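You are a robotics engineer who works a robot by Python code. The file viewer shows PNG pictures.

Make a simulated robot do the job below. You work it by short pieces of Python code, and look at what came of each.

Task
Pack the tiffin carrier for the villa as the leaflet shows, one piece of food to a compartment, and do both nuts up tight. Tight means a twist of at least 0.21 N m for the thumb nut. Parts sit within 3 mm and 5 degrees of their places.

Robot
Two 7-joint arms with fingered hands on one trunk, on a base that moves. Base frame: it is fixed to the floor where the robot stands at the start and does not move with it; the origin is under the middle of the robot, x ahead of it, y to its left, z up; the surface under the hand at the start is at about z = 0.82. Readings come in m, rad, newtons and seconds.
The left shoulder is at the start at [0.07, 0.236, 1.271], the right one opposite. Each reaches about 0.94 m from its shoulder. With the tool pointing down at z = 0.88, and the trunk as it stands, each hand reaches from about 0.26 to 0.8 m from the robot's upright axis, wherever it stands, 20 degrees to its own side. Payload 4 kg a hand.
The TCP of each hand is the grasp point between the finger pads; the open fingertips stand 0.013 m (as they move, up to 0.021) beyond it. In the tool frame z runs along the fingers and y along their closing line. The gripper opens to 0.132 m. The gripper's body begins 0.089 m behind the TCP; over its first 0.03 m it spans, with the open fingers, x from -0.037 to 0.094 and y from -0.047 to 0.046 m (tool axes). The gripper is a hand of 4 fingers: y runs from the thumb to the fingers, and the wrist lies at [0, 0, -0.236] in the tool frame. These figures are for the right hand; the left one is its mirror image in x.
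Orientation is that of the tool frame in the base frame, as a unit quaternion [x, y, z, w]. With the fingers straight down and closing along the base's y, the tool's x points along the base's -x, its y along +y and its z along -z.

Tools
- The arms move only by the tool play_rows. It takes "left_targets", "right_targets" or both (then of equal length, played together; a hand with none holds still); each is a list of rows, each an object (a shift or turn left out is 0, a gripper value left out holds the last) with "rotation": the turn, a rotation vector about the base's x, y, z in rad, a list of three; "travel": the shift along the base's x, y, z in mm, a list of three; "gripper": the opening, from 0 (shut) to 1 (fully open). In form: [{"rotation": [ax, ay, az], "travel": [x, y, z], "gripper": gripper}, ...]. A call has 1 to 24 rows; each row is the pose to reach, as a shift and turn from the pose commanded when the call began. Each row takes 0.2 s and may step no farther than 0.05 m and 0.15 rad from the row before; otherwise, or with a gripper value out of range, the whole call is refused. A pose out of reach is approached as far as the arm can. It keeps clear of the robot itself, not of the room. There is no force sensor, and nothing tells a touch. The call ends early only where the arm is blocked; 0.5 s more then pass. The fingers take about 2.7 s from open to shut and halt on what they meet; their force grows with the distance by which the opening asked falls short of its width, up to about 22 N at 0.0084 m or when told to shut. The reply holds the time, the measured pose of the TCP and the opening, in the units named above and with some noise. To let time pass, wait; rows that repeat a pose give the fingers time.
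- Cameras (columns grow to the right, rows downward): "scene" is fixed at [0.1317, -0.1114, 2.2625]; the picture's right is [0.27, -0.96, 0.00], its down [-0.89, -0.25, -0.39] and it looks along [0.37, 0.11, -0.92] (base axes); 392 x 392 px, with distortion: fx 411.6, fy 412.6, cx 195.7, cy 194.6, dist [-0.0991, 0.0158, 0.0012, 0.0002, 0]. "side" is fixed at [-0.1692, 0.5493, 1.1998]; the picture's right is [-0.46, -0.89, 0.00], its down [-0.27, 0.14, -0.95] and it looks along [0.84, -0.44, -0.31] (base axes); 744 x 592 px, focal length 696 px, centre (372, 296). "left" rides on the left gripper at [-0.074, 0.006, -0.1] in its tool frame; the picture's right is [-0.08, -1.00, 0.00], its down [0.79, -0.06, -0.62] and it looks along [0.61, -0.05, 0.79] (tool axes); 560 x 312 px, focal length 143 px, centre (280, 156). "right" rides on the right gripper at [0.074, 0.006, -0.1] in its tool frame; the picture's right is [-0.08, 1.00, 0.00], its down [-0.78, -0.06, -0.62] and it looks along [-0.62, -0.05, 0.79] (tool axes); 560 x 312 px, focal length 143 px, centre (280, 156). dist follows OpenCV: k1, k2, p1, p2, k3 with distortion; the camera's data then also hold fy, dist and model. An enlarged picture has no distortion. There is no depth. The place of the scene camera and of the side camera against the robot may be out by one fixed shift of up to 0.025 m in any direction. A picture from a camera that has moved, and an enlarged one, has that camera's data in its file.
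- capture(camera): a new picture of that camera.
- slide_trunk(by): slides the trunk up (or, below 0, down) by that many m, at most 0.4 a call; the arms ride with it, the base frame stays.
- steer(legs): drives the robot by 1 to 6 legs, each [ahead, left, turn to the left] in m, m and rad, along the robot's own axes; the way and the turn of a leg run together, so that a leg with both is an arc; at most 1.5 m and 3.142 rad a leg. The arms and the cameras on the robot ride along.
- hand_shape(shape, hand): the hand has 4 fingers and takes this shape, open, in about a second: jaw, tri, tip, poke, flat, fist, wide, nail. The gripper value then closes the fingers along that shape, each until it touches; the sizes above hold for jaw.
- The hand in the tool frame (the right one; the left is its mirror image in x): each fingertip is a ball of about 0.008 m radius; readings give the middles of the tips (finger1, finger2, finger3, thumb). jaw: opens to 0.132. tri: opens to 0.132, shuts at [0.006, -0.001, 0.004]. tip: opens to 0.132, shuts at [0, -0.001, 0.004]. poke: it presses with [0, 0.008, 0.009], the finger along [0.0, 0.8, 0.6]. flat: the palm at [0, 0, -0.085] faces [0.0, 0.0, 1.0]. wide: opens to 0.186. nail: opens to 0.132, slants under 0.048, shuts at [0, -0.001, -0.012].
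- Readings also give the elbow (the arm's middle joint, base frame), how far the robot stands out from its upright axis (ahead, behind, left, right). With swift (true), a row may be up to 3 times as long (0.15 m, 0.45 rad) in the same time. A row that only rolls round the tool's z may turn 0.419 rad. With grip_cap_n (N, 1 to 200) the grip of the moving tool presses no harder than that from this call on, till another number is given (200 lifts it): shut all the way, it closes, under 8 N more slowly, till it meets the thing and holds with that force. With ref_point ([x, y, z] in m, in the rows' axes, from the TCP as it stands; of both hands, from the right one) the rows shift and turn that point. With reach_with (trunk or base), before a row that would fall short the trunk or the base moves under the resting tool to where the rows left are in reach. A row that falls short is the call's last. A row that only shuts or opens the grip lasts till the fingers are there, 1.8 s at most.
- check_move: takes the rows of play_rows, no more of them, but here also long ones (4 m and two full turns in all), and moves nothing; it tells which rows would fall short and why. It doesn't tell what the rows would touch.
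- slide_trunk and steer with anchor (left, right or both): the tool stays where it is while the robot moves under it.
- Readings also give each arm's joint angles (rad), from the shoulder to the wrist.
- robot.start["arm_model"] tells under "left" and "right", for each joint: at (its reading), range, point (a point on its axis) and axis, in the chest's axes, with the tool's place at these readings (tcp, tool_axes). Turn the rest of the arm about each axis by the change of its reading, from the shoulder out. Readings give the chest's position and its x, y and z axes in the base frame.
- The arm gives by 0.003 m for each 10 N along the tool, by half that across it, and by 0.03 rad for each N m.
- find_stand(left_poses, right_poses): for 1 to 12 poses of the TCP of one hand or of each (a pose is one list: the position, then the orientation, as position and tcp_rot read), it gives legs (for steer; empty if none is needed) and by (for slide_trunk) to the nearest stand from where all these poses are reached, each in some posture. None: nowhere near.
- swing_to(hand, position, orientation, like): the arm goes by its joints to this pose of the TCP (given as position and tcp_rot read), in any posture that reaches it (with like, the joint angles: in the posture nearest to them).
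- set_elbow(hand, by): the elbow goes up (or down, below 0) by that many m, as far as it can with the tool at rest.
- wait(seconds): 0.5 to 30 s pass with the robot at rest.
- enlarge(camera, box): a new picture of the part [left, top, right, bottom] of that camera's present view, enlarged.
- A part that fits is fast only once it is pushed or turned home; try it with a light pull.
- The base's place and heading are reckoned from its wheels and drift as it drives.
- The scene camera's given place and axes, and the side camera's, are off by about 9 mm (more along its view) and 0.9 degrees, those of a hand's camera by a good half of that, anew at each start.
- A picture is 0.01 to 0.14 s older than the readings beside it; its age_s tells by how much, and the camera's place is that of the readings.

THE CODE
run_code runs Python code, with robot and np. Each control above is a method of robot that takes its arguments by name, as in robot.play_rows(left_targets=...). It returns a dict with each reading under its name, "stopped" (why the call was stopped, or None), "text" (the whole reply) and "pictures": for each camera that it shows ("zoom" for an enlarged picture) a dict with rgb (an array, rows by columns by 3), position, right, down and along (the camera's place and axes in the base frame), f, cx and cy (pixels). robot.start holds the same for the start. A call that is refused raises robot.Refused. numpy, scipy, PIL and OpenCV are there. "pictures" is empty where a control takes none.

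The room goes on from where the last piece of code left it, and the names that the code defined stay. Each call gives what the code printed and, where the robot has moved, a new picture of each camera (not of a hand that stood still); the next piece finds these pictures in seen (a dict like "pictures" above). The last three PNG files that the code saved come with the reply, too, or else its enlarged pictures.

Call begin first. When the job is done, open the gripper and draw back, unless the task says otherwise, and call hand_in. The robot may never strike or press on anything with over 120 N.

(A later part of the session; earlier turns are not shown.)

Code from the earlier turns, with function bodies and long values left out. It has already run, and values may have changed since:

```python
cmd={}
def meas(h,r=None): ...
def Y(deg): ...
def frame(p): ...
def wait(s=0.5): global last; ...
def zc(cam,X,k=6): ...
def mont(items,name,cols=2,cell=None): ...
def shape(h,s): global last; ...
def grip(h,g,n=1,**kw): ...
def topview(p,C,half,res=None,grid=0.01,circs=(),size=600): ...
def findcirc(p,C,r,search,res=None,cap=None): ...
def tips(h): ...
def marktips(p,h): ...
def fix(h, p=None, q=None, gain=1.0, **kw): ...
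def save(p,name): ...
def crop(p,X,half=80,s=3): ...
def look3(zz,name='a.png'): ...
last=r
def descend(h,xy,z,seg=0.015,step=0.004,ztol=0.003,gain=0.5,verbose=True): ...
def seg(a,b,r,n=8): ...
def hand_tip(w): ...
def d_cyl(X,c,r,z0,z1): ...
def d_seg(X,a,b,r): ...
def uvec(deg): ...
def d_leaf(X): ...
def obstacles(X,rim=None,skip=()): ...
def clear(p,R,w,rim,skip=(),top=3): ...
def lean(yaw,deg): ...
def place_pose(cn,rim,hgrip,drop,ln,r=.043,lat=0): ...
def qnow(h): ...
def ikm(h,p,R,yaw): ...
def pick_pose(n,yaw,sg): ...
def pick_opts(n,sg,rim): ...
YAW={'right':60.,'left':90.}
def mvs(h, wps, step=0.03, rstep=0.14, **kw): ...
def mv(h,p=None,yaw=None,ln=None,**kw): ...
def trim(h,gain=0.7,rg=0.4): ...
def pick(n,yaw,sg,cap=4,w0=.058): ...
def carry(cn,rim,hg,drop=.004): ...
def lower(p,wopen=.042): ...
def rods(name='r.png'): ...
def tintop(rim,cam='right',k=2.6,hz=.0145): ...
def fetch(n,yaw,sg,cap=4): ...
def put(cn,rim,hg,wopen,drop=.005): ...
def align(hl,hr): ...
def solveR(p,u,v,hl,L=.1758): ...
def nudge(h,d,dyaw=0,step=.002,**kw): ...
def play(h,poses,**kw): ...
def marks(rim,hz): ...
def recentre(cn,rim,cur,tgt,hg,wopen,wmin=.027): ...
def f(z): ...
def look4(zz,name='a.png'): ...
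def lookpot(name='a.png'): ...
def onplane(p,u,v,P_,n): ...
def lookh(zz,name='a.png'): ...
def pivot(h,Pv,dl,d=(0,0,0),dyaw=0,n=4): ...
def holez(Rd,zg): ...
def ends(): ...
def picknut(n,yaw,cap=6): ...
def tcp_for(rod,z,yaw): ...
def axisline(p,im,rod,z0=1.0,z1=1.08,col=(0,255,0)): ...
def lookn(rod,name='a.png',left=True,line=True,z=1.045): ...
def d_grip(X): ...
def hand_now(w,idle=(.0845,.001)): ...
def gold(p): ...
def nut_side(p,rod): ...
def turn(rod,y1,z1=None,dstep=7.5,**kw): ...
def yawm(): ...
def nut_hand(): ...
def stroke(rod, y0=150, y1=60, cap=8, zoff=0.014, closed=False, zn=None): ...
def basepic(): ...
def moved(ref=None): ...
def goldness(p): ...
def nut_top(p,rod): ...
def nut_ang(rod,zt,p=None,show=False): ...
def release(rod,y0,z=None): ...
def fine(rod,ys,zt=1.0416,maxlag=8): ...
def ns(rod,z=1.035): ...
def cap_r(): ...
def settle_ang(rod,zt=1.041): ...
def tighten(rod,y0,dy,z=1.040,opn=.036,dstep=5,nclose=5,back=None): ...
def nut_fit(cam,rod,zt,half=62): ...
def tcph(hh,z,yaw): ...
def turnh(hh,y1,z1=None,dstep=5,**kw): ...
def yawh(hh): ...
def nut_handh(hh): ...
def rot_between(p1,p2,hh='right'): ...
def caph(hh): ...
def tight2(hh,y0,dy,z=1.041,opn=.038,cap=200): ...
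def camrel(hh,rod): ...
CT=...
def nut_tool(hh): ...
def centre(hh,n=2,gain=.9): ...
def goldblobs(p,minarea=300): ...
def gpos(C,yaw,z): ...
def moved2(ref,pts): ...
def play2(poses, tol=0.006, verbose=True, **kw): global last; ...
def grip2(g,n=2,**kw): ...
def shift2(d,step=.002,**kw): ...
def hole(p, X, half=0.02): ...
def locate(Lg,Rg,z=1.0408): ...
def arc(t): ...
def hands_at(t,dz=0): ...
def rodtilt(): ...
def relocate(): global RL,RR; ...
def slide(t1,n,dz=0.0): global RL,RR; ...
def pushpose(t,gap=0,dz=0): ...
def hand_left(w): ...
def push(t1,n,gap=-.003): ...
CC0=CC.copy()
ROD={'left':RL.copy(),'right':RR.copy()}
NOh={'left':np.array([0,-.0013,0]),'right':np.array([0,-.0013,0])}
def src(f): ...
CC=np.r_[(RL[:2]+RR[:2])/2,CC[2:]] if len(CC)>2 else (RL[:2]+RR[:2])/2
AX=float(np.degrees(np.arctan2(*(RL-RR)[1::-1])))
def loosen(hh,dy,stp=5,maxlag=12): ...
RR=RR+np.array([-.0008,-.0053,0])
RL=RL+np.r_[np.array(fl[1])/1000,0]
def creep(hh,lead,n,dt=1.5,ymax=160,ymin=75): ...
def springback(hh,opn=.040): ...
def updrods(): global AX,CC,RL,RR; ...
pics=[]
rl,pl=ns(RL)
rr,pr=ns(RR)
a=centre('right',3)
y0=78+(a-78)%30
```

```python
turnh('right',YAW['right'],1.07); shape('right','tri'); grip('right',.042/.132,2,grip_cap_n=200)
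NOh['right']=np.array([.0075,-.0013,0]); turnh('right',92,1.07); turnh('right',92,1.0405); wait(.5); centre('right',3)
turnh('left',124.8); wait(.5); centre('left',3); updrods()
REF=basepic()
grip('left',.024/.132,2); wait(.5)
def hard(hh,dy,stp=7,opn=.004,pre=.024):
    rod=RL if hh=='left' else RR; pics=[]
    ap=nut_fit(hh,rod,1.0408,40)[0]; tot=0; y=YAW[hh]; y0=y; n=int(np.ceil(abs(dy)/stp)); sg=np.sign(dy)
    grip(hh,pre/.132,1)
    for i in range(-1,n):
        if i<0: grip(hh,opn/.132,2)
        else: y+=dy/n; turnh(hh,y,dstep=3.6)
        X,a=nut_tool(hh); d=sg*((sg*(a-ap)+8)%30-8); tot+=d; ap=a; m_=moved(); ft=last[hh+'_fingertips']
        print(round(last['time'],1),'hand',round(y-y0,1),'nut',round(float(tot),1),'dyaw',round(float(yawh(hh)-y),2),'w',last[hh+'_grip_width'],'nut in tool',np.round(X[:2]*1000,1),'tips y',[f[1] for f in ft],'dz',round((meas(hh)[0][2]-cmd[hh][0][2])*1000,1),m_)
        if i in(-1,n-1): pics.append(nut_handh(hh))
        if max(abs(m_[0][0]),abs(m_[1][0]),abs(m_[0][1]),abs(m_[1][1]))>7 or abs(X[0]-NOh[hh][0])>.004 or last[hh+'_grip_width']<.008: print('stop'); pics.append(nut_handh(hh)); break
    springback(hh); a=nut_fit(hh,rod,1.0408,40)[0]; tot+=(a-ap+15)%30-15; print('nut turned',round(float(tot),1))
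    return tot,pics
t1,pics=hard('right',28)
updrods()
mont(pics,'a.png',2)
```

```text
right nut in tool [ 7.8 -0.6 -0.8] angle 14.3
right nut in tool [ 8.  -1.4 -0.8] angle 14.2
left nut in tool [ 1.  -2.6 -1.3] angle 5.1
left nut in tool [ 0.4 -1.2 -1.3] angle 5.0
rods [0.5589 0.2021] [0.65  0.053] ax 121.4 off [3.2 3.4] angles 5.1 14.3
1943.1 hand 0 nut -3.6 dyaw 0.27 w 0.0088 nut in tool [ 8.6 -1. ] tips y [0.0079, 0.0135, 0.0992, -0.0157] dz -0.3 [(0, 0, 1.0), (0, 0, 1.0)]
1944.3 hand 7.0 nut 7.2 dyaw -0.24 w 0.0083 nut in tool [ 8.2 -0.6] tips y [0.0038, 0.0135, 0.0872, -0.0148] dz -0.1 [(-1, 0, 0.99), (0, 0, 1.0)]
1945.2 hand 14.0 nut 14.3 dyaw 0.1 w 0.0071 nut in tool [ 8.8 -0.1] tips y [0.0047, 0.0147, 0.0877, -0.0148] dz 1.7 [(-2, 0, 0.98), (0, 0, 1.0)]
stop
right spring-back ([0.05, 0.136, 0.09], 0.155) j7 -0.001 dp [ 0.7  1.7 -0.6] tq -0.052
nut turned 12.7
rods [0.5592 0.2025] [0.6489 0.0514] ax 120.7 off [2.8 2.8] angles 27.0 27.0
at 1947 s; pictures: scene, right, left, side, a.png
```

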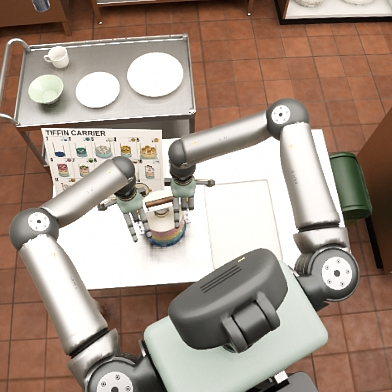

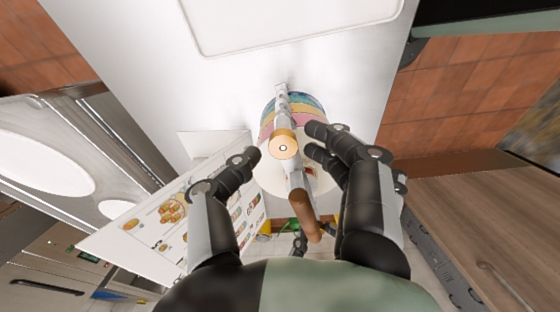

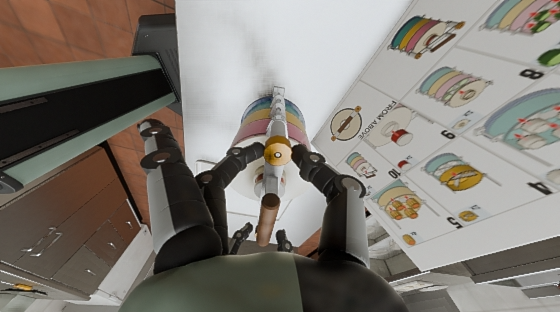

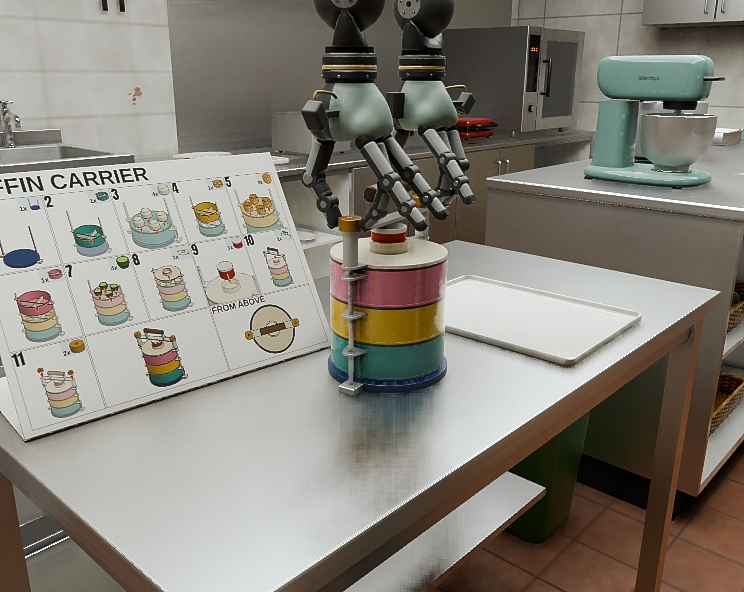

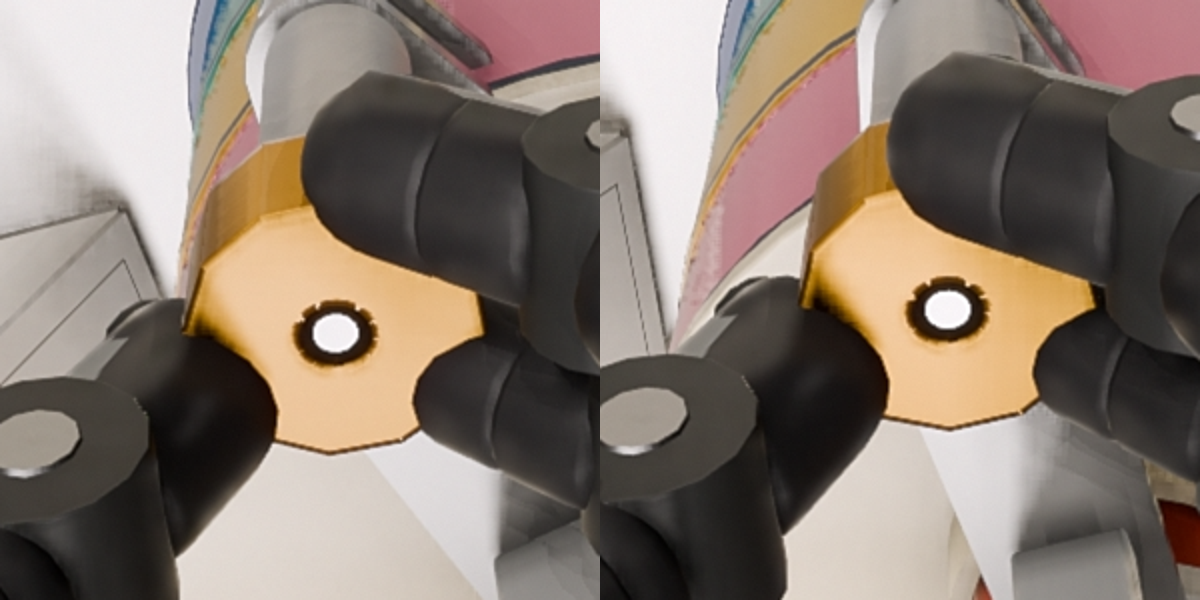

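```python
grip('left',.042/.132,1); wait(.5); aL,aR=updrods()
y0=100+(aL-100)%30; turnh('left',y0); wait(.5); centre('left',3); REF=basepic()
for cap in (3,7):
    turnh('left',y0); wait(.5)
    grip('left',.1,4,grip_cap_n=cap); wait(.5); print('cap',cap,last['left_grip_width'],last['left_fingertips'],nut_fit('left',RL,1.0408,40)[:3])
    loosen('left',12,stp=4); springback('left')
print(updrods(),ns(RL)[0])
```

```text
rods [0.5593 0.2025] [0.6489 0.0515] ax 120.7 off [2.8 2.8] angles 27.2 27.0
left nut in tool [ 0.2 -1.5 -1.3] angle 27.0
cap 3 0.0221 [[-0.0224, 0.0917, -0.0045], [0.0006, 0.0192, 0.0054], [0.0233, 0.0909, -0.0033], [-0.0002, -0.0206, 0.0032]] (27.0, [0.61, 0.3], 0.011)
hand 4.0 nut -0.1 dyaw -0.12 w 0.022 tips [0.0006, 0.0192, 0.0054] [-0.0002, -0.0206, 0.0032] [(0, 0, 1.0), (0, 0, 1.0)]
hand 8.0 nut 0.0 dyaw -0.23 w 0.022 tips [0.0006, 0.0192, 0.0054] [-0.0002, -0.0206, 0.0032] [(0, 0, 1.0), (0, 0, 1.0)]
hand 12.0 nut 0.2 dyaw -0.49 w 0.0221 tips [0.0006, 0.0192, 0.0054] [-0.0002, -0.0206, 0.0032] [(0, 0, 1.0), (0, 0, 1.0)]
left spring-back ([0.018, 0.157, 0.105], 0.032) j7 0.0 dp [-0.6  0.2 -0.2] tq -0.061
cap 7 0.0222 [[-0.0223, 0.0855, 0.0002], [-0.0009, 0.0177, 0.0055], [0.0231, 0.0782, 0.0037], [0.0008, -0.0207, 0.0041]] (27.1, [1.43, -0.04], 0.016)
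hand 4.0 nut 0.2 dyaw -0.28 w 0.0213 tips [-0.0009, 0.0177, 0.0055] [0.0008, -0.0207, 0.0041] [(0, 0, 1.0), (0, 0, 1.0)]
hand 8.0 nut 0.5 dyaw -0.23 w 0.0211 tips [-0.0009, 0.0177, 0.0055] [0.0008, -0.0207, 0.0041] [(0, 0, 1.0), (0, 0, 1.0)]
hand 12.0 nut 0.4 dyaw -0.38 w 0.0211 tips [-0.0009, 0.0177, 0.0055] [0.0008, -0.0207, 0.0041] [(0, 0, 1.0), (0, 0, 1.0)]
left spring-back ([-0.013, -0.011, 0.543], 0.064) j7 0.007 dp [ 0.7 -0.4  1.6] tq -0.316
rods [0.5592 0.2035] [0.6489 0.0516] ax 120.6 off [2.8 3.3] angles 27.3 27.0
(27.3, 27.0) {'z': 1027.11, 'x': 0.59, 'w': 26.3, 'top': 1040.945}
at 1969 s; pictures: scene, left, side, 4701_zoom.png, 4703_zoom.png, 4705_zoom.png
```

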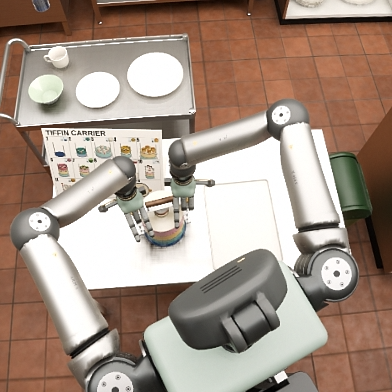

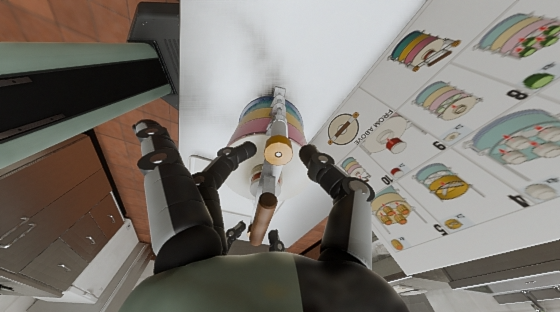

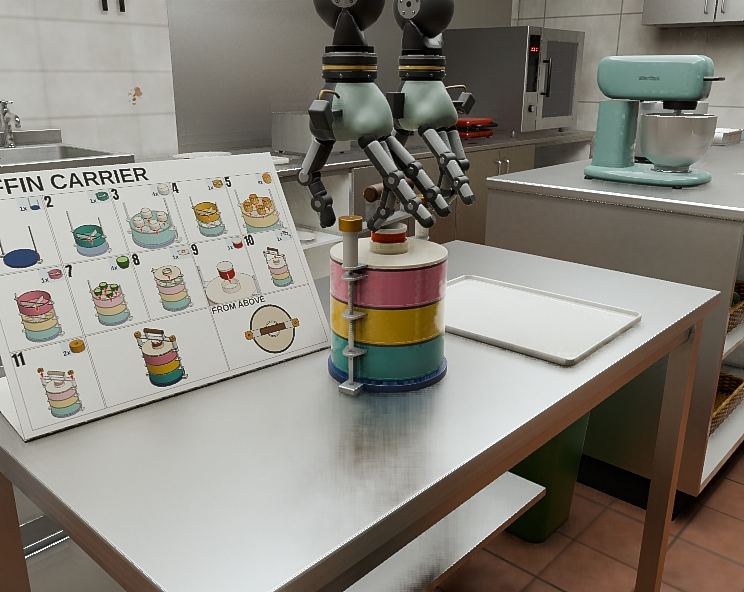

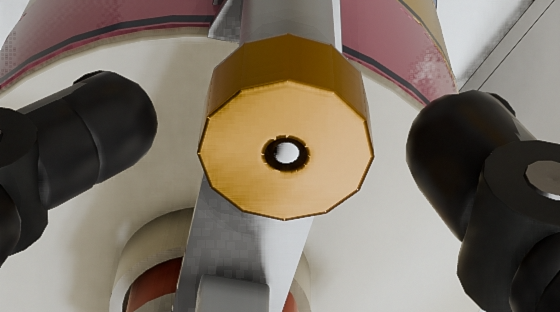

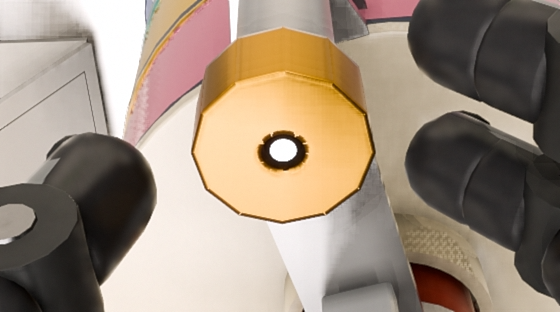

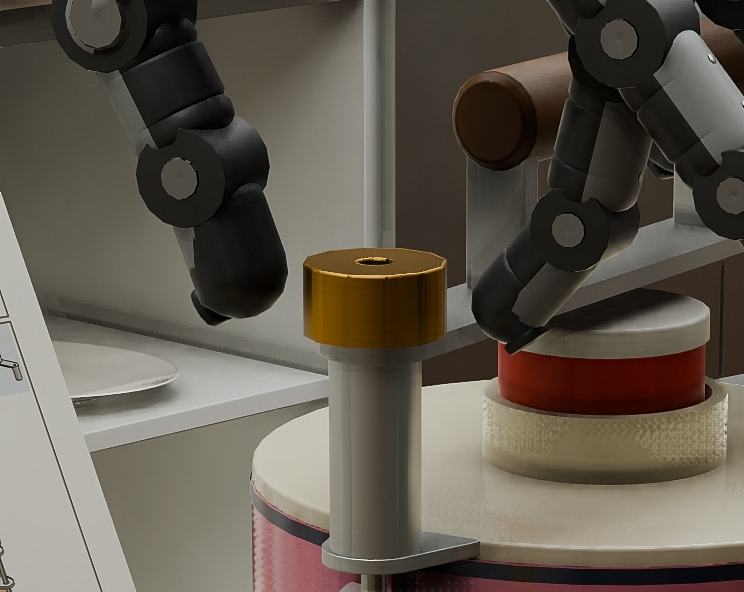

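```python
def hard(hh,dy,stp=7,opn=.004,pre=.024,verbose=False):
    rod=RL if hh=='left' else RR; pics=[]; log=[]
    ap=nut_fit(hh,rod,1.0408,40)[0]; tot=0; y=YAW[hh]; y0=y; n=int(np.ceil(abs(dy)/stp)); sg=np.sign(dy); ok=True
    grip(hh,pre/.132,1,grip_cap_n=200)
    for i in range(-1,n):
        if i<0: grip(hh,opn/.132,2)
        else: y+=dy/n; turnh(hh,y,dstep=3.6)
        X,a=nut_tool(hh); d=sg*((sg*(a-ap)+8)%30-8); tot+=d; ap=a; m_=moved(); ft=last[hh+'_fingertips']; dz=(meas(hh)[0][2]-cmd[hh][0][2])*1000
        log.append((round(y-y0),round(float(tot)),round(last[hh+'_grip_width']*1000,1),round(X[0]*1000,1),round(dz,1)))
        if max(abs(m_[0][0]),abs(m_[1][0]),abs(m_[0][1]),abs(m_[1][1]))>7 or abs(X[0]-NOh[hh][0])>.004 or last[hh+'_grip_width']<.0045 or dz>3.5: print('stop',m_); ok=False; break
    pics.append(nut_handh(hh)); print(log)
    springback(hh); a=nut_fit(hh,rod,1.0408,40)[0]; tot+=(a-ap+15)%30-15; print('nut turned',round(float(tot),1),moved())
    return tot,pics,ok
UN={'right':0,'left':0}; PICS=[]
turnh('left',121); wait(.5)
for k in range(3):
    turnh('right',90,dstep=8); wait(.5); centre('right',3); centre('left',3); updrods(); REF=basepic()
    grip('left',.025/.132,2,grip_cap_n=200)
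    t1,pics,ok=hard('right',49); UN['right']+=t1; PICS+=pics
    grip('left',.04/.132,1)
    if not ok: break
print(UN); updrods()
mont(PICS,'a.png',3)
```

```text
right nut in tool [ 7.6 -0.8 -0.8] angle 26.5
left nut in tool [ 0.1 -2.  -1.3] angle 27.4
left nut in tool [ 0.1 -1.9 -1.3] angle 27.3
left nut in tool [ 0.6 -0.9 -1.3] angle 27.5
rods [0.5595 0.2035] [0.6488 0.0521] ax 120.5 off [2.9 3.6] angles 27.2 26.7
[(0, -1, 18.4, np.float64(8.0), np.float64(-1.5)), (7, 0, 17.5, np.float64(8.4), np.float64(-1.2)), (14, 4, 17.2, np.float64(8.9), np.float64(1.0)), (21, 10, 17.2, np.float64(9.0), np.float64(-0.2)), (28, 18, 17.2, np.float64(8.8), np.float64(-0.6)), (35, 25, 17.2, np.float64(8.8), np.float64(0.5)), (42, 32, 17.2, np.float64(9.0), np.float64(0.1)), (49, 39, 17.2, np.float64(8.8), np.float64(1.1))]
right spring-back ([0.07, -0.297, 0.365], 0.115) j7 -0.004 dp [ 0.8 -2.6 -1.6] tq -0.212
nut turned 38.2 [(1, 0, 0.99), (0, 0, 1.0)]
right nut in tool [ 7.4 -0.6 -0.8] angle 5.6
right nut in tool [ 7.7 -1.4 -0.8] angle 5.7
left nut in tool [-0.6 -1.2 -1.3] angle 25.8
rods [0.5605 0.202 ] [0.6479 0.0516] ax 120.1 off [3.  2.6] angles 25.8 5.7
[(0, 0, 20.8, np.float64(8.0), np.float64(1.1)), (7, 1, 19.0, np.float64(7.6), np.float64(1.1)), (14, 7, 18.1, np.float64(7.9), np.float64(0.4)), (21, 14, 18.0, np.float64(7.7), np.float64(0.0)), (28, 20, 18.1, np.float64(7.8), np.float64(0.8)), (35, 28, 18.1, np.float64(7.9), np.float64(1.0)), (42, 35, 18.1, np.float64(7.8), np.float64(-0.5)), (49, 41, 18.1, np.float64(7.9), np.float64(0.9))]
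right spring-back ([-0.077, -0.064, 1.582], 0.083) j7 -0.001 dp [-0.6 -1.4 -0.3] tq -0.920
nut turned 41.5 [(0, 0, 1.0), (0, 0, 1.0)]
right nut in tool [ 8.  -1.3 -0.8] angle 17.3
left nut in tool [-0.6 -1.2 -1.3] angle 25.5
rods [0.5606 0.2021] [0.6479 0.0503] ax 119.9 off [3. 2.] angles 25.5 17.3
[(0, 19, 10.0, np.float64(8.7), np.float64(-0.4)), (7, 30, 9.3, np.float64(8.7), np.float64(1.9)), (14, 38, 9.0, np.float64(9.2), np.float64(1.5)), (21, 43, 8.2, np.float64(8.8), np.float64(1.0)), (28, 52, 9.2, np.float64(9.0), np.float64(2.6)), (35, 59, 9.2, np.float64(9.2), np.float64(2.7)), (42, 67, 9.2, np.float64(9.1), np.float64(2.1)), (49, 73, 9.2, np.float64(9.0), np.float64(1.5))]
right spring-back ([-0.358, -0.051, 0.161], 0.125) j7 -0.002 dp [ 1.3 -0.3 -1.7] tq -0.094
nut turned 72.9 [(-3, 0, 0.98), (1, 1, 1.0)]
{'right': np.float64(152.6), 'left': 0}
rods [0.5607 0.2028] [0.6462 0.0499] ax 119.2 off [2.2 2.2] angles 24.3 0.2
at 2020 s; pictures: scene, right, left, side, a.png
```

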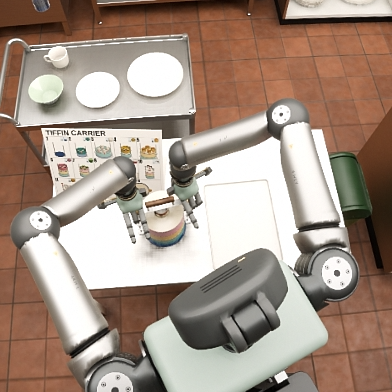

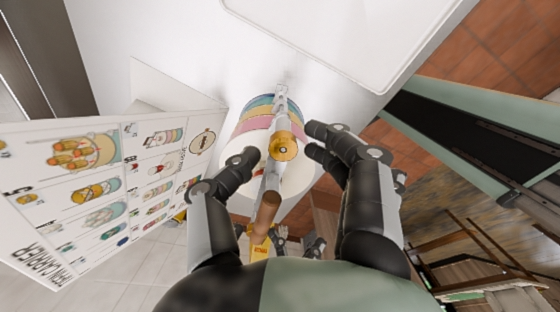

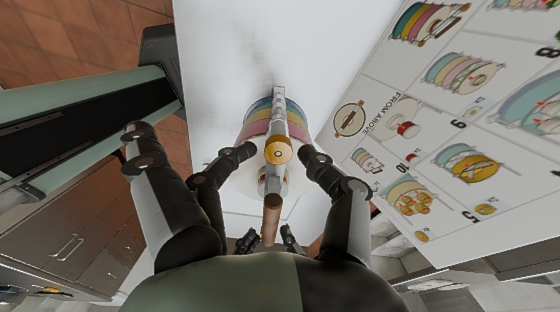

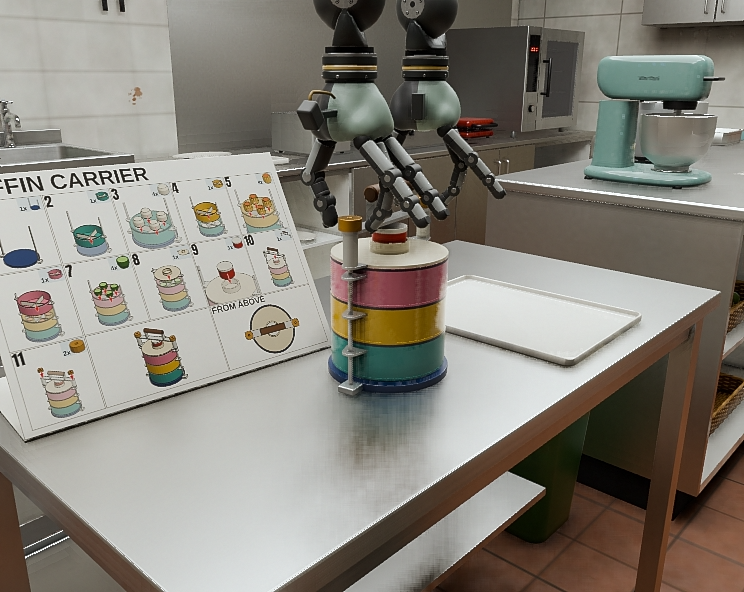

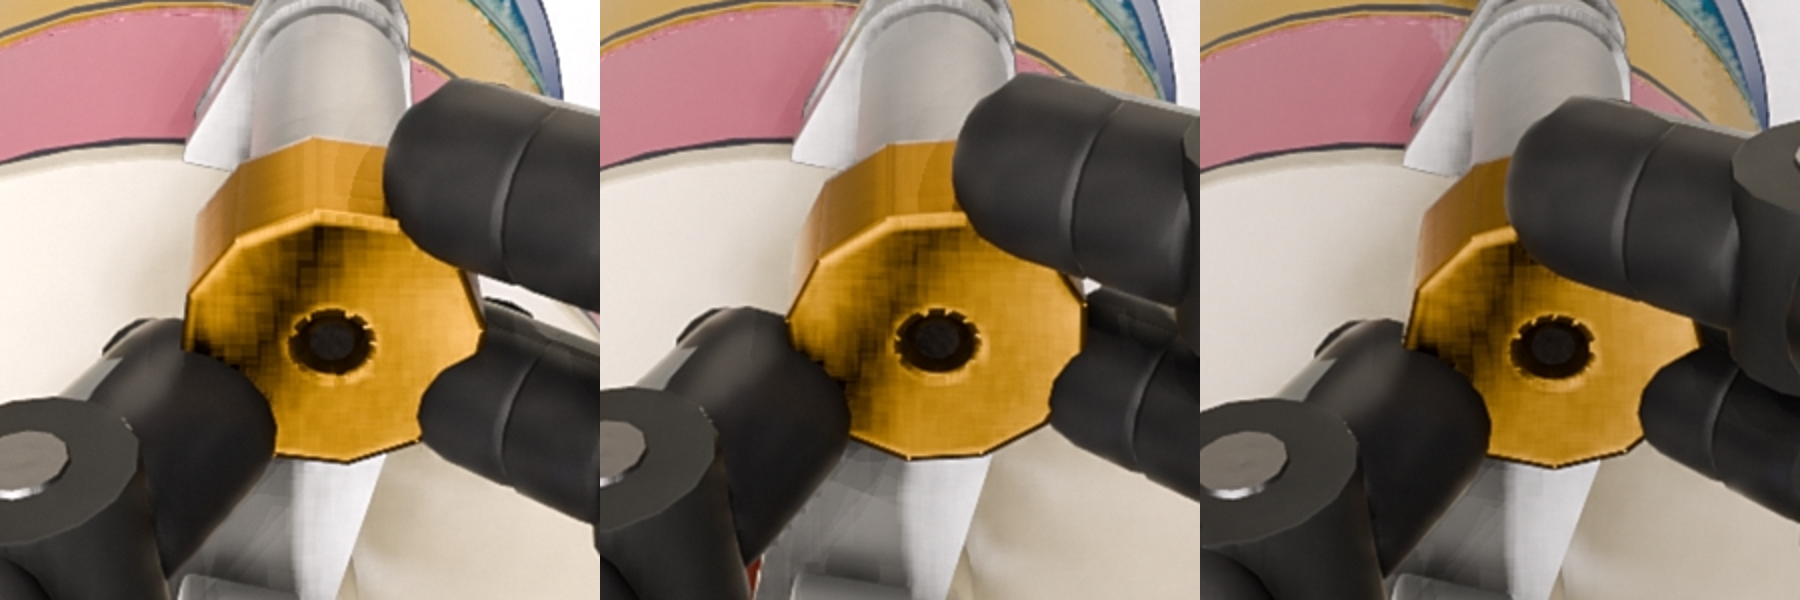

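```python
turnh('right',121,dstep=8); turnh('right',121,1.07); shape('right','tip'); grip('right',.042/.132,2,grip_cap_n=200)
NOh['right']=np.array([0,-.0013,0]); turnh('right',121,1.07); turnh('right',121,1.041); wait(.5); centre('right',3)
turnh('left',121,1.07); shape('left','jaw'); grip('left',.042/.132,2); print(last['left_fingertips'])
NOh['left']=np.array([.0075,-.0013,0]); turnh('left',100,1.07,dstep=8); turnh('left',100,1.0415); wait(.5); centre('left',3)
updrods(); REF=basepic()
a=nut_handh('left'); b=crop(zc('side',RL,4),RL,150,2)
grip('right',.025/.132,2,grip_cap_n=200)
t1,pics,ok=hard('left',35); UN['left']+=t1
grip('right',.04/.132,1); updrods()
mont([a,b]+pics,'a.png',3)
```

```text
right nut in tool [-0.8 -0.1 -0.3] angle 0.6
right nut in tool [-0.5 -1.3 -0.3] angle 0.6
[[-0.0226, 0.029, 0.0049], [-0.0001, 0.0293, 0.0046], [0.0229, 0.0281, 0.0042], [0.0002, -0.0294, 0.004]]
left nut in tool [ 5.7 -1.2  0.2] angle 25.2
left nut in tool [ 7.6 -0.9  0.2] angle 24.5
rods [0.5609 0.2039] [0.6459 0.0498] ax 118.9 off [2.1 2.6] angles 24.5 0.6
[(0, 1, 16.3, np.float64(7.7), np.float64(-0.3)), (7, 0, 15.2, np.float64(7.9), np.float64(-0.8)), (14, 4, 15.1, np.float64(8.1), np.float64(0.5)), (21, 12, 15.0, np.float64(7.8), np.float64(0.4)), (28, 18, 14.9, np.float64(8.0), np.float64(-0.2)), (35, 26, 14.6, np.float64(8.0), np.float64(0.7))]
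left spring-back ([-0.085, -0.085, 0.262], 0.049) j7 0.007 dp [ 0.1 -0.3 -0.4] tq -0.152
nut turned 24.6 [(5, 2, 0.98), (1, 0, 1.0)]
rods [0.5603 0.2026] [0.6463 0.0505] ax 119.5 off [2.1 2.3] angles 20.2 1.3
at 2051 s; pictures: scene, right, left, side, a.png
```

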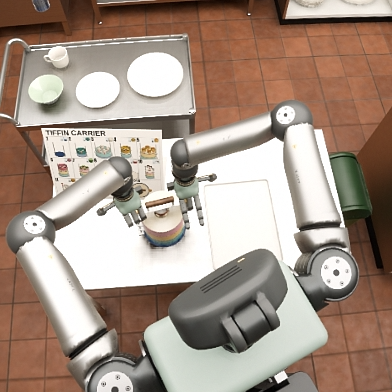

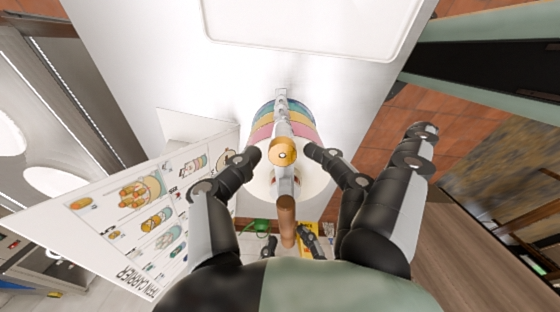

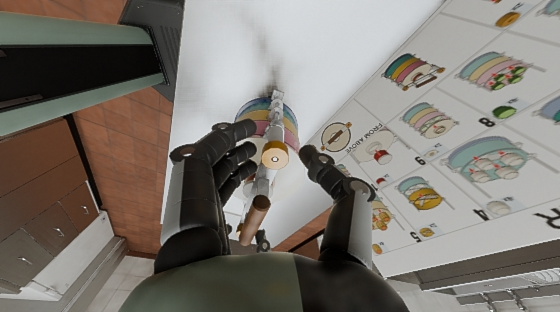

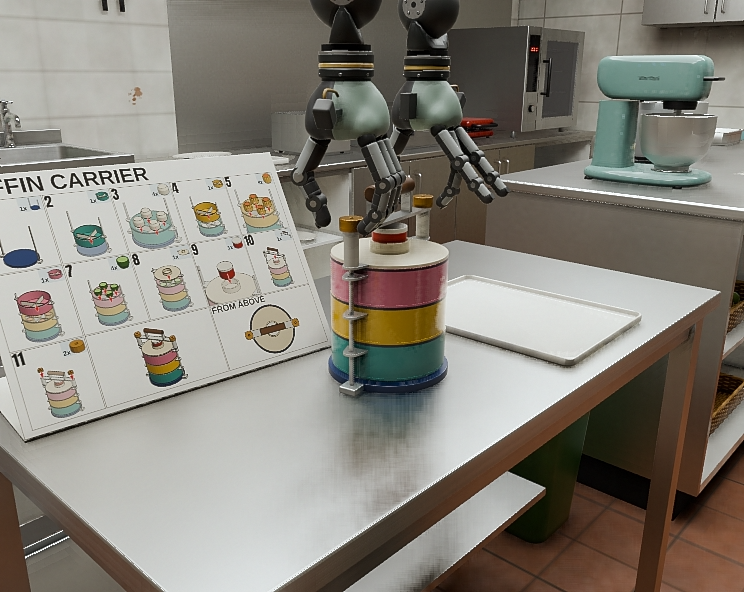

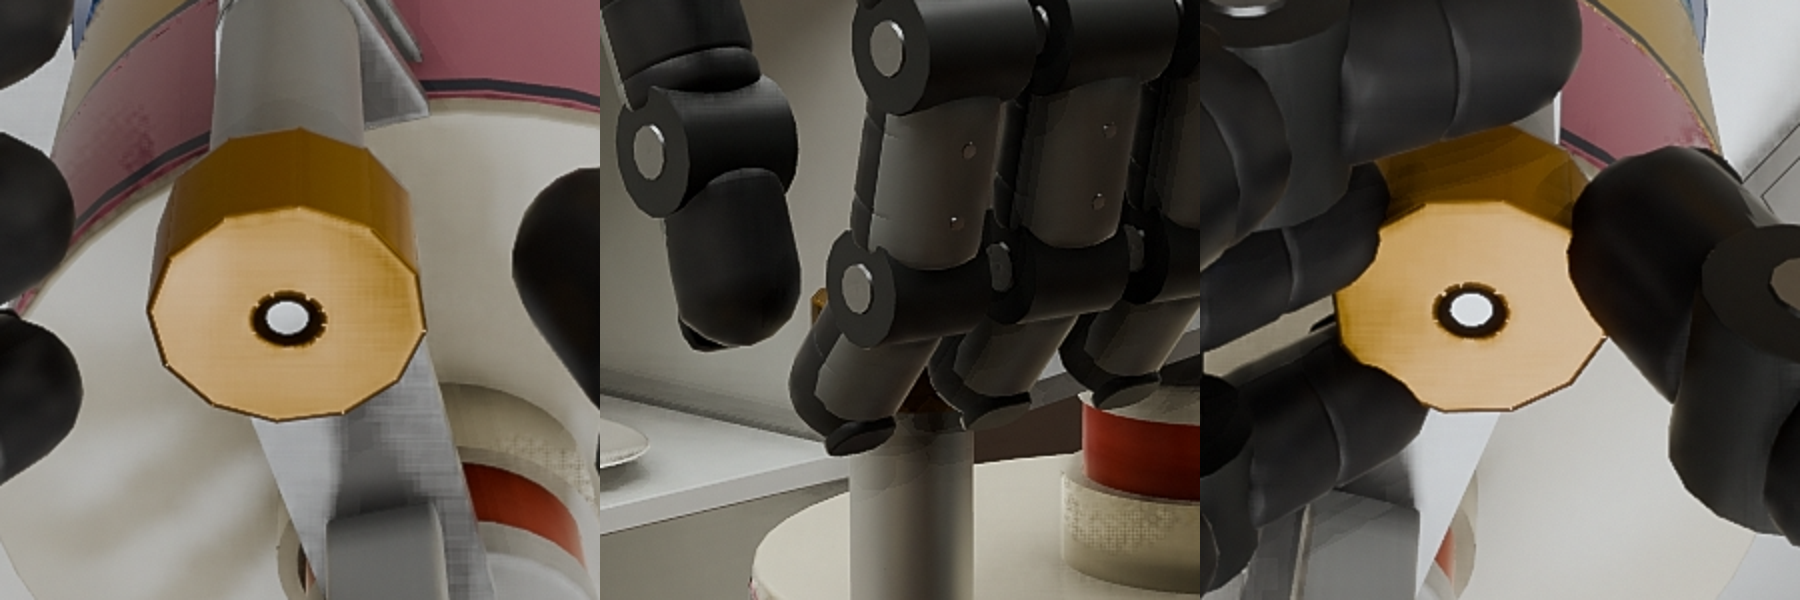

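```python
PICS=[]
for k in range(5):
    turnh('left',97,dstep=8); wait(.5); centre('left',3); centre('right',3); updrods(); REF=basepic()
    grip('right',.025/.132,2,grip_cap_n=200)
    t1,pics,ok=hard('left',42); UN['left']+=t1; PICS+=pics
    grip('right',.04/.132,1)
    if not ok: break
print(UN); updrods()
mont(PICS[-3:],'a.png',3)
```

```text
left nut in tool [9.2 0.2 0.2] angle 20.2
left nut in tool [ 7.4 -1.   0.2] angle 19.2
right nut in tool [-0.4 -1.8 -0.3] angle 1.4
right nut in tool [-0.3 -1.4 -0.3] angle 1.5
rods [0.559  0.2012] [0.6462 0.0511] ax 120.2 off [1.4 1.9] angles 19.3 1.5
[(0, -1, 17.8, np.float64(7.2), np.float64(-0.8)), (7, 2, 16.7, np.float64(7.4), np.float64(-1.1)), (14, 9, 16.6, np.float64(7.5), np.float64(-1.4)), (21, 17, 16.5, np.float64(7.6), np.float64(-1.2)), (28, 24, 16.5, np.float64(7.3), np.float64(-1.7)), (35, 30, 16.5, np.float64(7.5), np.float64(0.6)), (42, 38, 16.6, np.float64(7.4), np.float64(-0.8))]
left spring-back ([-0.193, 0.193, 0.169], 0.043) j7 0.004 dp [-0.1 -3.  -0.5] tq -0.098
nut turned 38.0 [(0, 0, 0.99), (0, 0, 1.0)]
left nut in tool [ 8.  -0.4  0.2] angle 29.5
left nut in tool [ 8.  -0.4  0.2] angle 29.5
left nut in tool [ 6.9 -1.3  0.2] angle 29.6
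right nut in tool [-0.  -1.4 -0.3] angle 1.3
rods [0.5588 0.2033] [0.6463 0.0512] ax 119.9 off [1.3 3. ] angles 29.5 1.4
[(0, 1, 18.9, np.float64(7.0), np.float64(-1.5)), (7, -1, 17.2, np.float64(7.9), np.float64(-1.1)), (14, 1, 16.3, np.float64(8.5), np.float64(-1.8)), (21, 7, 16.1, np.float64(8.7), np.float64(-1.4)), (28, 6, 12.9, np.float64(8.7), np.float64(-0.5)), (35, 12, 11.1, np.float64(8.3), np.float64(-0.7)), (42, 18, 10.3, np.float64(8.3), np.float64(-0.3))]
left spring-back ([-0.078, -0.12, -0.088], 0.056) j7 0.006 dp [ 1.7 -2.8 -1.5] tq 0.051
nut turned 17.9 [(0, 0, 0.98), (0, 0, 1.0)]
left nut in tool [ 7.4 -1.3  0.2] angle 18.2
right nut in tool [-0.  -1.4 -0.3] angle 1.5
rods [0.5592 0.2034] [0.6463 0.0512] ax 119.8 off [1.5 3.1] angles 18.2 1.5
[(0, 0, 17.5, np.float64(7.3), np.float64(0.2)), (7, 3, 15.1, np.float64(7.8), np.float64(-1.7)), (14, 11, 15.0, np.float64(7.7), np.float64(-2.1)), (21, 18, 14.9, np.float64(7.7), np.float64(0.3)), (28, 25, 14.9, np.float64(7.7), np.float64(-0.7)), (35, 32, 14.9, np.float64(7.7), np.float64(-1.5)), (42, 40, 14.9, np.float64(7.8), np.float64(-1.5))]
left spring-back ([-0.107, -0.046, -0.129], 0.074) j7 0.003 dp [ 0.  -3.   0.3] tq 0.075
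nut turned 40.4 [(4, 2, 0.99), (1, 1, 1.0)]
left nut in tool [7.6 0.2 0.2] angle 29.3
left nut in tool [ 7.6 -0.8  0.2] angle 29.5
right nut in tool [-0.6 -2.  -0.3] angle 2.1
right nut in tool [ 0.  -1.1 -0.3] angle 2.3
rods [0.5569 0.2024] [0.6461 0.0521] ax 120.7 off [0.3 3. ] angles 29.5 2.3
[(0, 0, 20.9, np.float64(7.8), np.float64(-0.7)), (7, 5, 17.3, np.float64(7.4), np.float64(-0.7)), (14, 14, 17.3, np.float64(7.7), np.float64(0.1)), (21, 21, 17.3, np.float64(7.7), np.float64(-0.6)), (28, 28, 17.3, np.float64(7.7), np.float64(-1.0)), (35, 34, 17.3, np.float64(7.7), np.float64(-1.3)), (42, 42, 17.3, np.float64(7.8), np.float64(-0.6))]
left spring-back ([-0.313, 0.134, 0.46], 0.105) j7 0.003 dp [ 0.  -2.6  0.4] tq -0.268
nut turned 41.3 [(4, 2, 0.96), (0, 0, 1.0)]
left nut in tool [8.  0.  0.2] angle 11.0
left nut in tool [ 7.2 -0.5  0.2] angle 11.4
left nut in tool [ 7.1 -1.   0.2] angle 11.2
right nut in tool [-0.5 -1.7 -0.3] angle 3.1
right nut in tool [ 0.9 -1.1 -0.3] angle 2.9
right nut in tool [ 0.3 -1.  -0.3] angle 3.1
rods [0.5562 0.2017] [0.6481 0.0526] ax 121.6 off [0.9 2.9] angles 11.1 3.1
[(0, 1, 19.7, np.float64(7.5), np.float64(-1.0)), (7, 6, 17.9, np.float64(7.7), np.float64(-1.5)), (14, 14, 17.9, np.float64(7.8), np.float64(-2.3)), (21, 22, 17.9, np.float64(7.9), np.float64(-1.0)), (28, 29, 17.9, np.float64(7.8), np.float64(-0.9)), (35, 36, 17.6, np.float64(7.7), np.float64(-1.2)), (42, 43, 17.5, np.float64(8.0), np.float64(-0.7))]
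left spring-back ([-0.383, -0.027, 1.194], 0.149) j7 0.002 dp [ 2.2 -2.1 -1.1] tq -0.695
nut turned 42.0 [(6, 3, 0.97), (1, 1, 1.0)]
{'right': np.float64(152.6), 'left': np.float64(204.2)}
rods [0.5531 0.2014] [0.6476 0.056 ] ax 123.0 off [-0.9  4.5] angles 24.8 3.9
at 2130 s; pictures: scene, right, left, side, a.png
```

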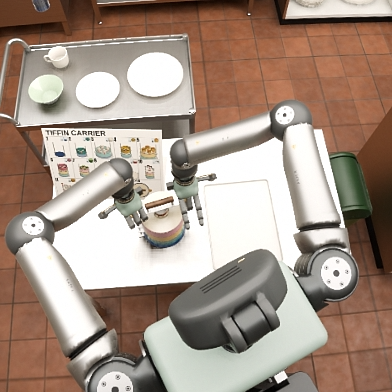

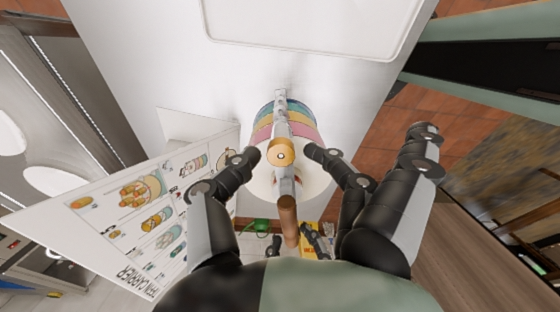

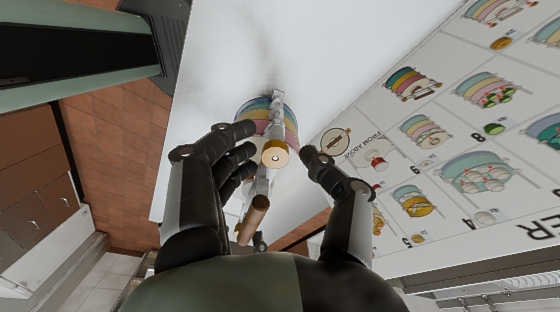

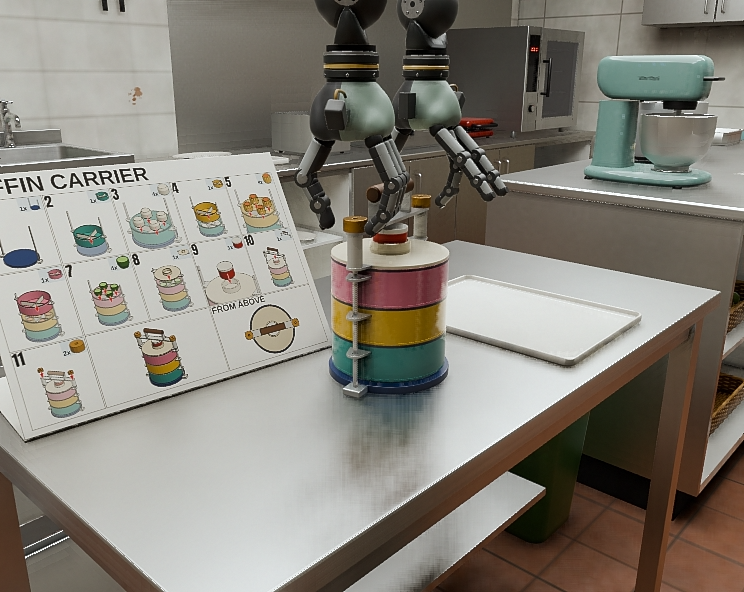

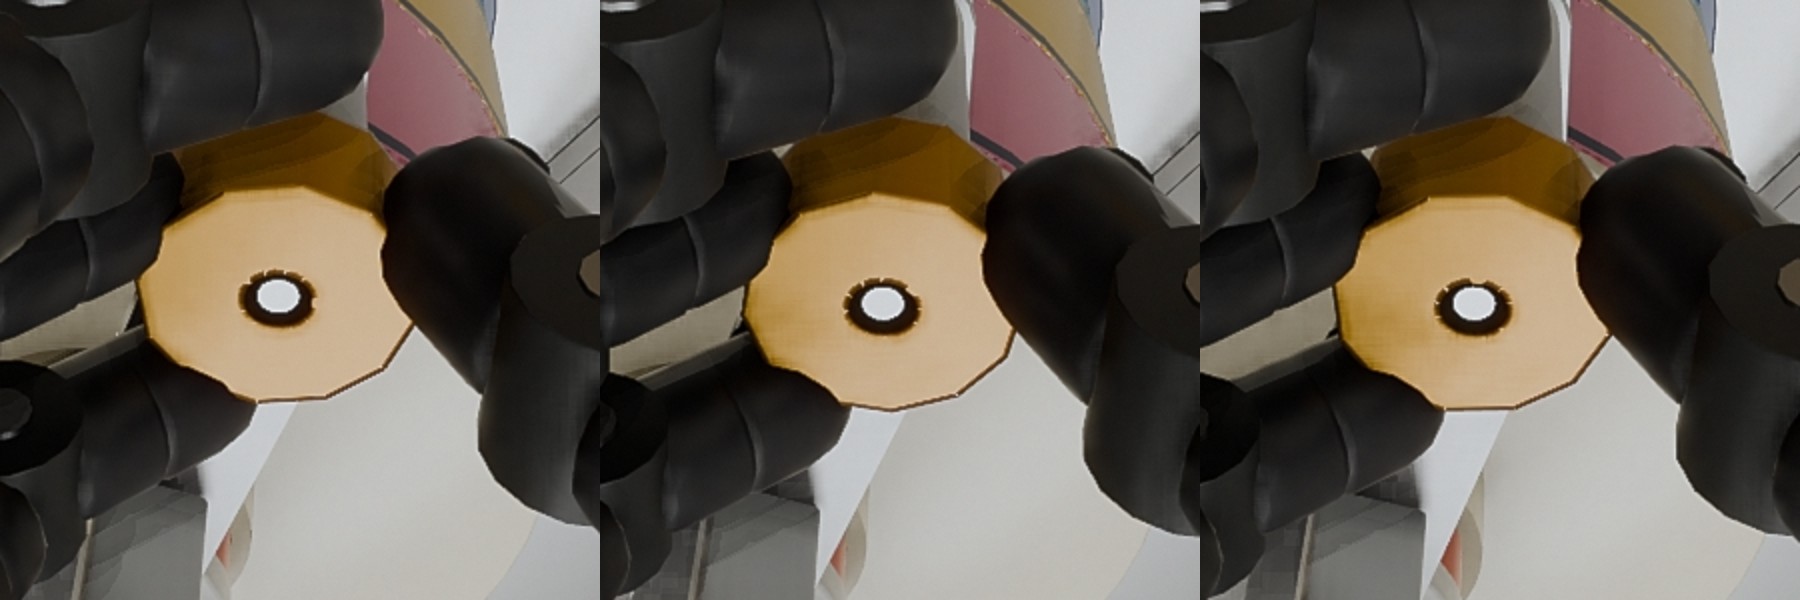

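```python
turnh('left',123,dstep=8); turnh('left',123,1.07); shape('left','tip'); grip('left',.042/.132,2,grip_cap_n=8)
NOh['left']=np.array([0,-.0013,0]); turnh('left',123,1.07); turnh('left',123,1.0415); wait(.5); centre('left',3)
ZT={'left':1.0411,'right':1.0411}
def rodof(hh): return RL if hh=='left' else RR
def camrel(hh,rod):
    a,c,res,p=nut_fit(hh,rod,ZT[hh],45)
    X=np.r_[rod[:2]+np.array(c)/1000,ZT[hh]]; d=X-np.array(p['position'])
    B=np.array([p['right'],p['down'],p['along']],float); return a,B@d/np.linalg.norm(d),p
def nut_tool(hh):
    a,d,p=camrel(hh,rodof(hh)); c,B=CT[hh]; dt=B.T@d
    t=(cmd[hh][0][2]-.0005-ZT[hh]-c[2])/dt[2]; return c+t*dt,a
def spin(hh,y0,y1,cap=7,dzt=.0006,opn=.036):
    turnh(hh,y0,ZT[hh]+dzt,dstep=8.4); wait(.5); X0,a0=nut_tool(hh)
    grip(hh,.1,2,grip_cap_n=cap); w=last[hh+'_grip_width']
    dz=(y1-y0)/360*.001
    turnh(hh,y1,ZT[hh]+dzt+dz,dstep=7.5); ZT[hh]+=dz
    grip(hh,opn/.132,1); X1,a1=nut_tool(hh); slip=((y1-y0)-(a1-a0)+15)%30-15
    print(hh,'w',w,'slip mod30',round(float(slip),1),'nut in tool',np.round(X0*1000,1)[:2],np.round(X1*1000,1)[:2],'ZT',round(ZT[hh],5),moved(),flush=True)
    e=.5*(Y(y0).apply(np.r_[(X0-NOh[hh])[:2],0])+Y(y1).apply(np.r_[(X1-NOh[hh])[:2],0])); ROD[hh]=ROD[hh]+.6*np.clip(e,-.0015,.0015)
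    return slip
REF=basepic()
for hh in ('left','right'):
    spin(hh,AX-37,AX+37); turnh(hh,AX+15,dstep=8.4)
updrods(); rl,pl=ns(RL); rr,pr=ns(RR); print(rl,rr); mont([pl,pr],'a.png')
```

```text
left nut in tool [-1.4  1.1  0.2] angle 24.8
left nut in tool [-0.2 -0.6  0.2] angle 24.8
left nut in tool [ 1.3 -1.7  0.2] angle 24.6
left w 0.0241 slip mod30 -7.2 nut in tool [-0.3 -0.3] [-1.5 -2.4] ZT 1.04131 [(0, 0, 1.0), (0, 0, 1.0)]
right w 0.0245 slip mod30 10.4 nut in tool [-0.8 -1.7] [-0.5 -3.7] ZT 1.04131 [(0, 0, 1.0), (0, 0, 1.0)]
rods [0.5524 0.2003] [0.6468 0.0556] ax 123.1 off [-1.7  3.7] angles 16.5 6.9
{'z': 1027.2, 'x': -0.1, 'w': 26.1, 'top': 1041.347} {'z': 1027.81, 'x': -3.18, 'w': 15.5, 'top': 1039.645}
at 2159 s; pictures: scene, right, left, side, a.png
```

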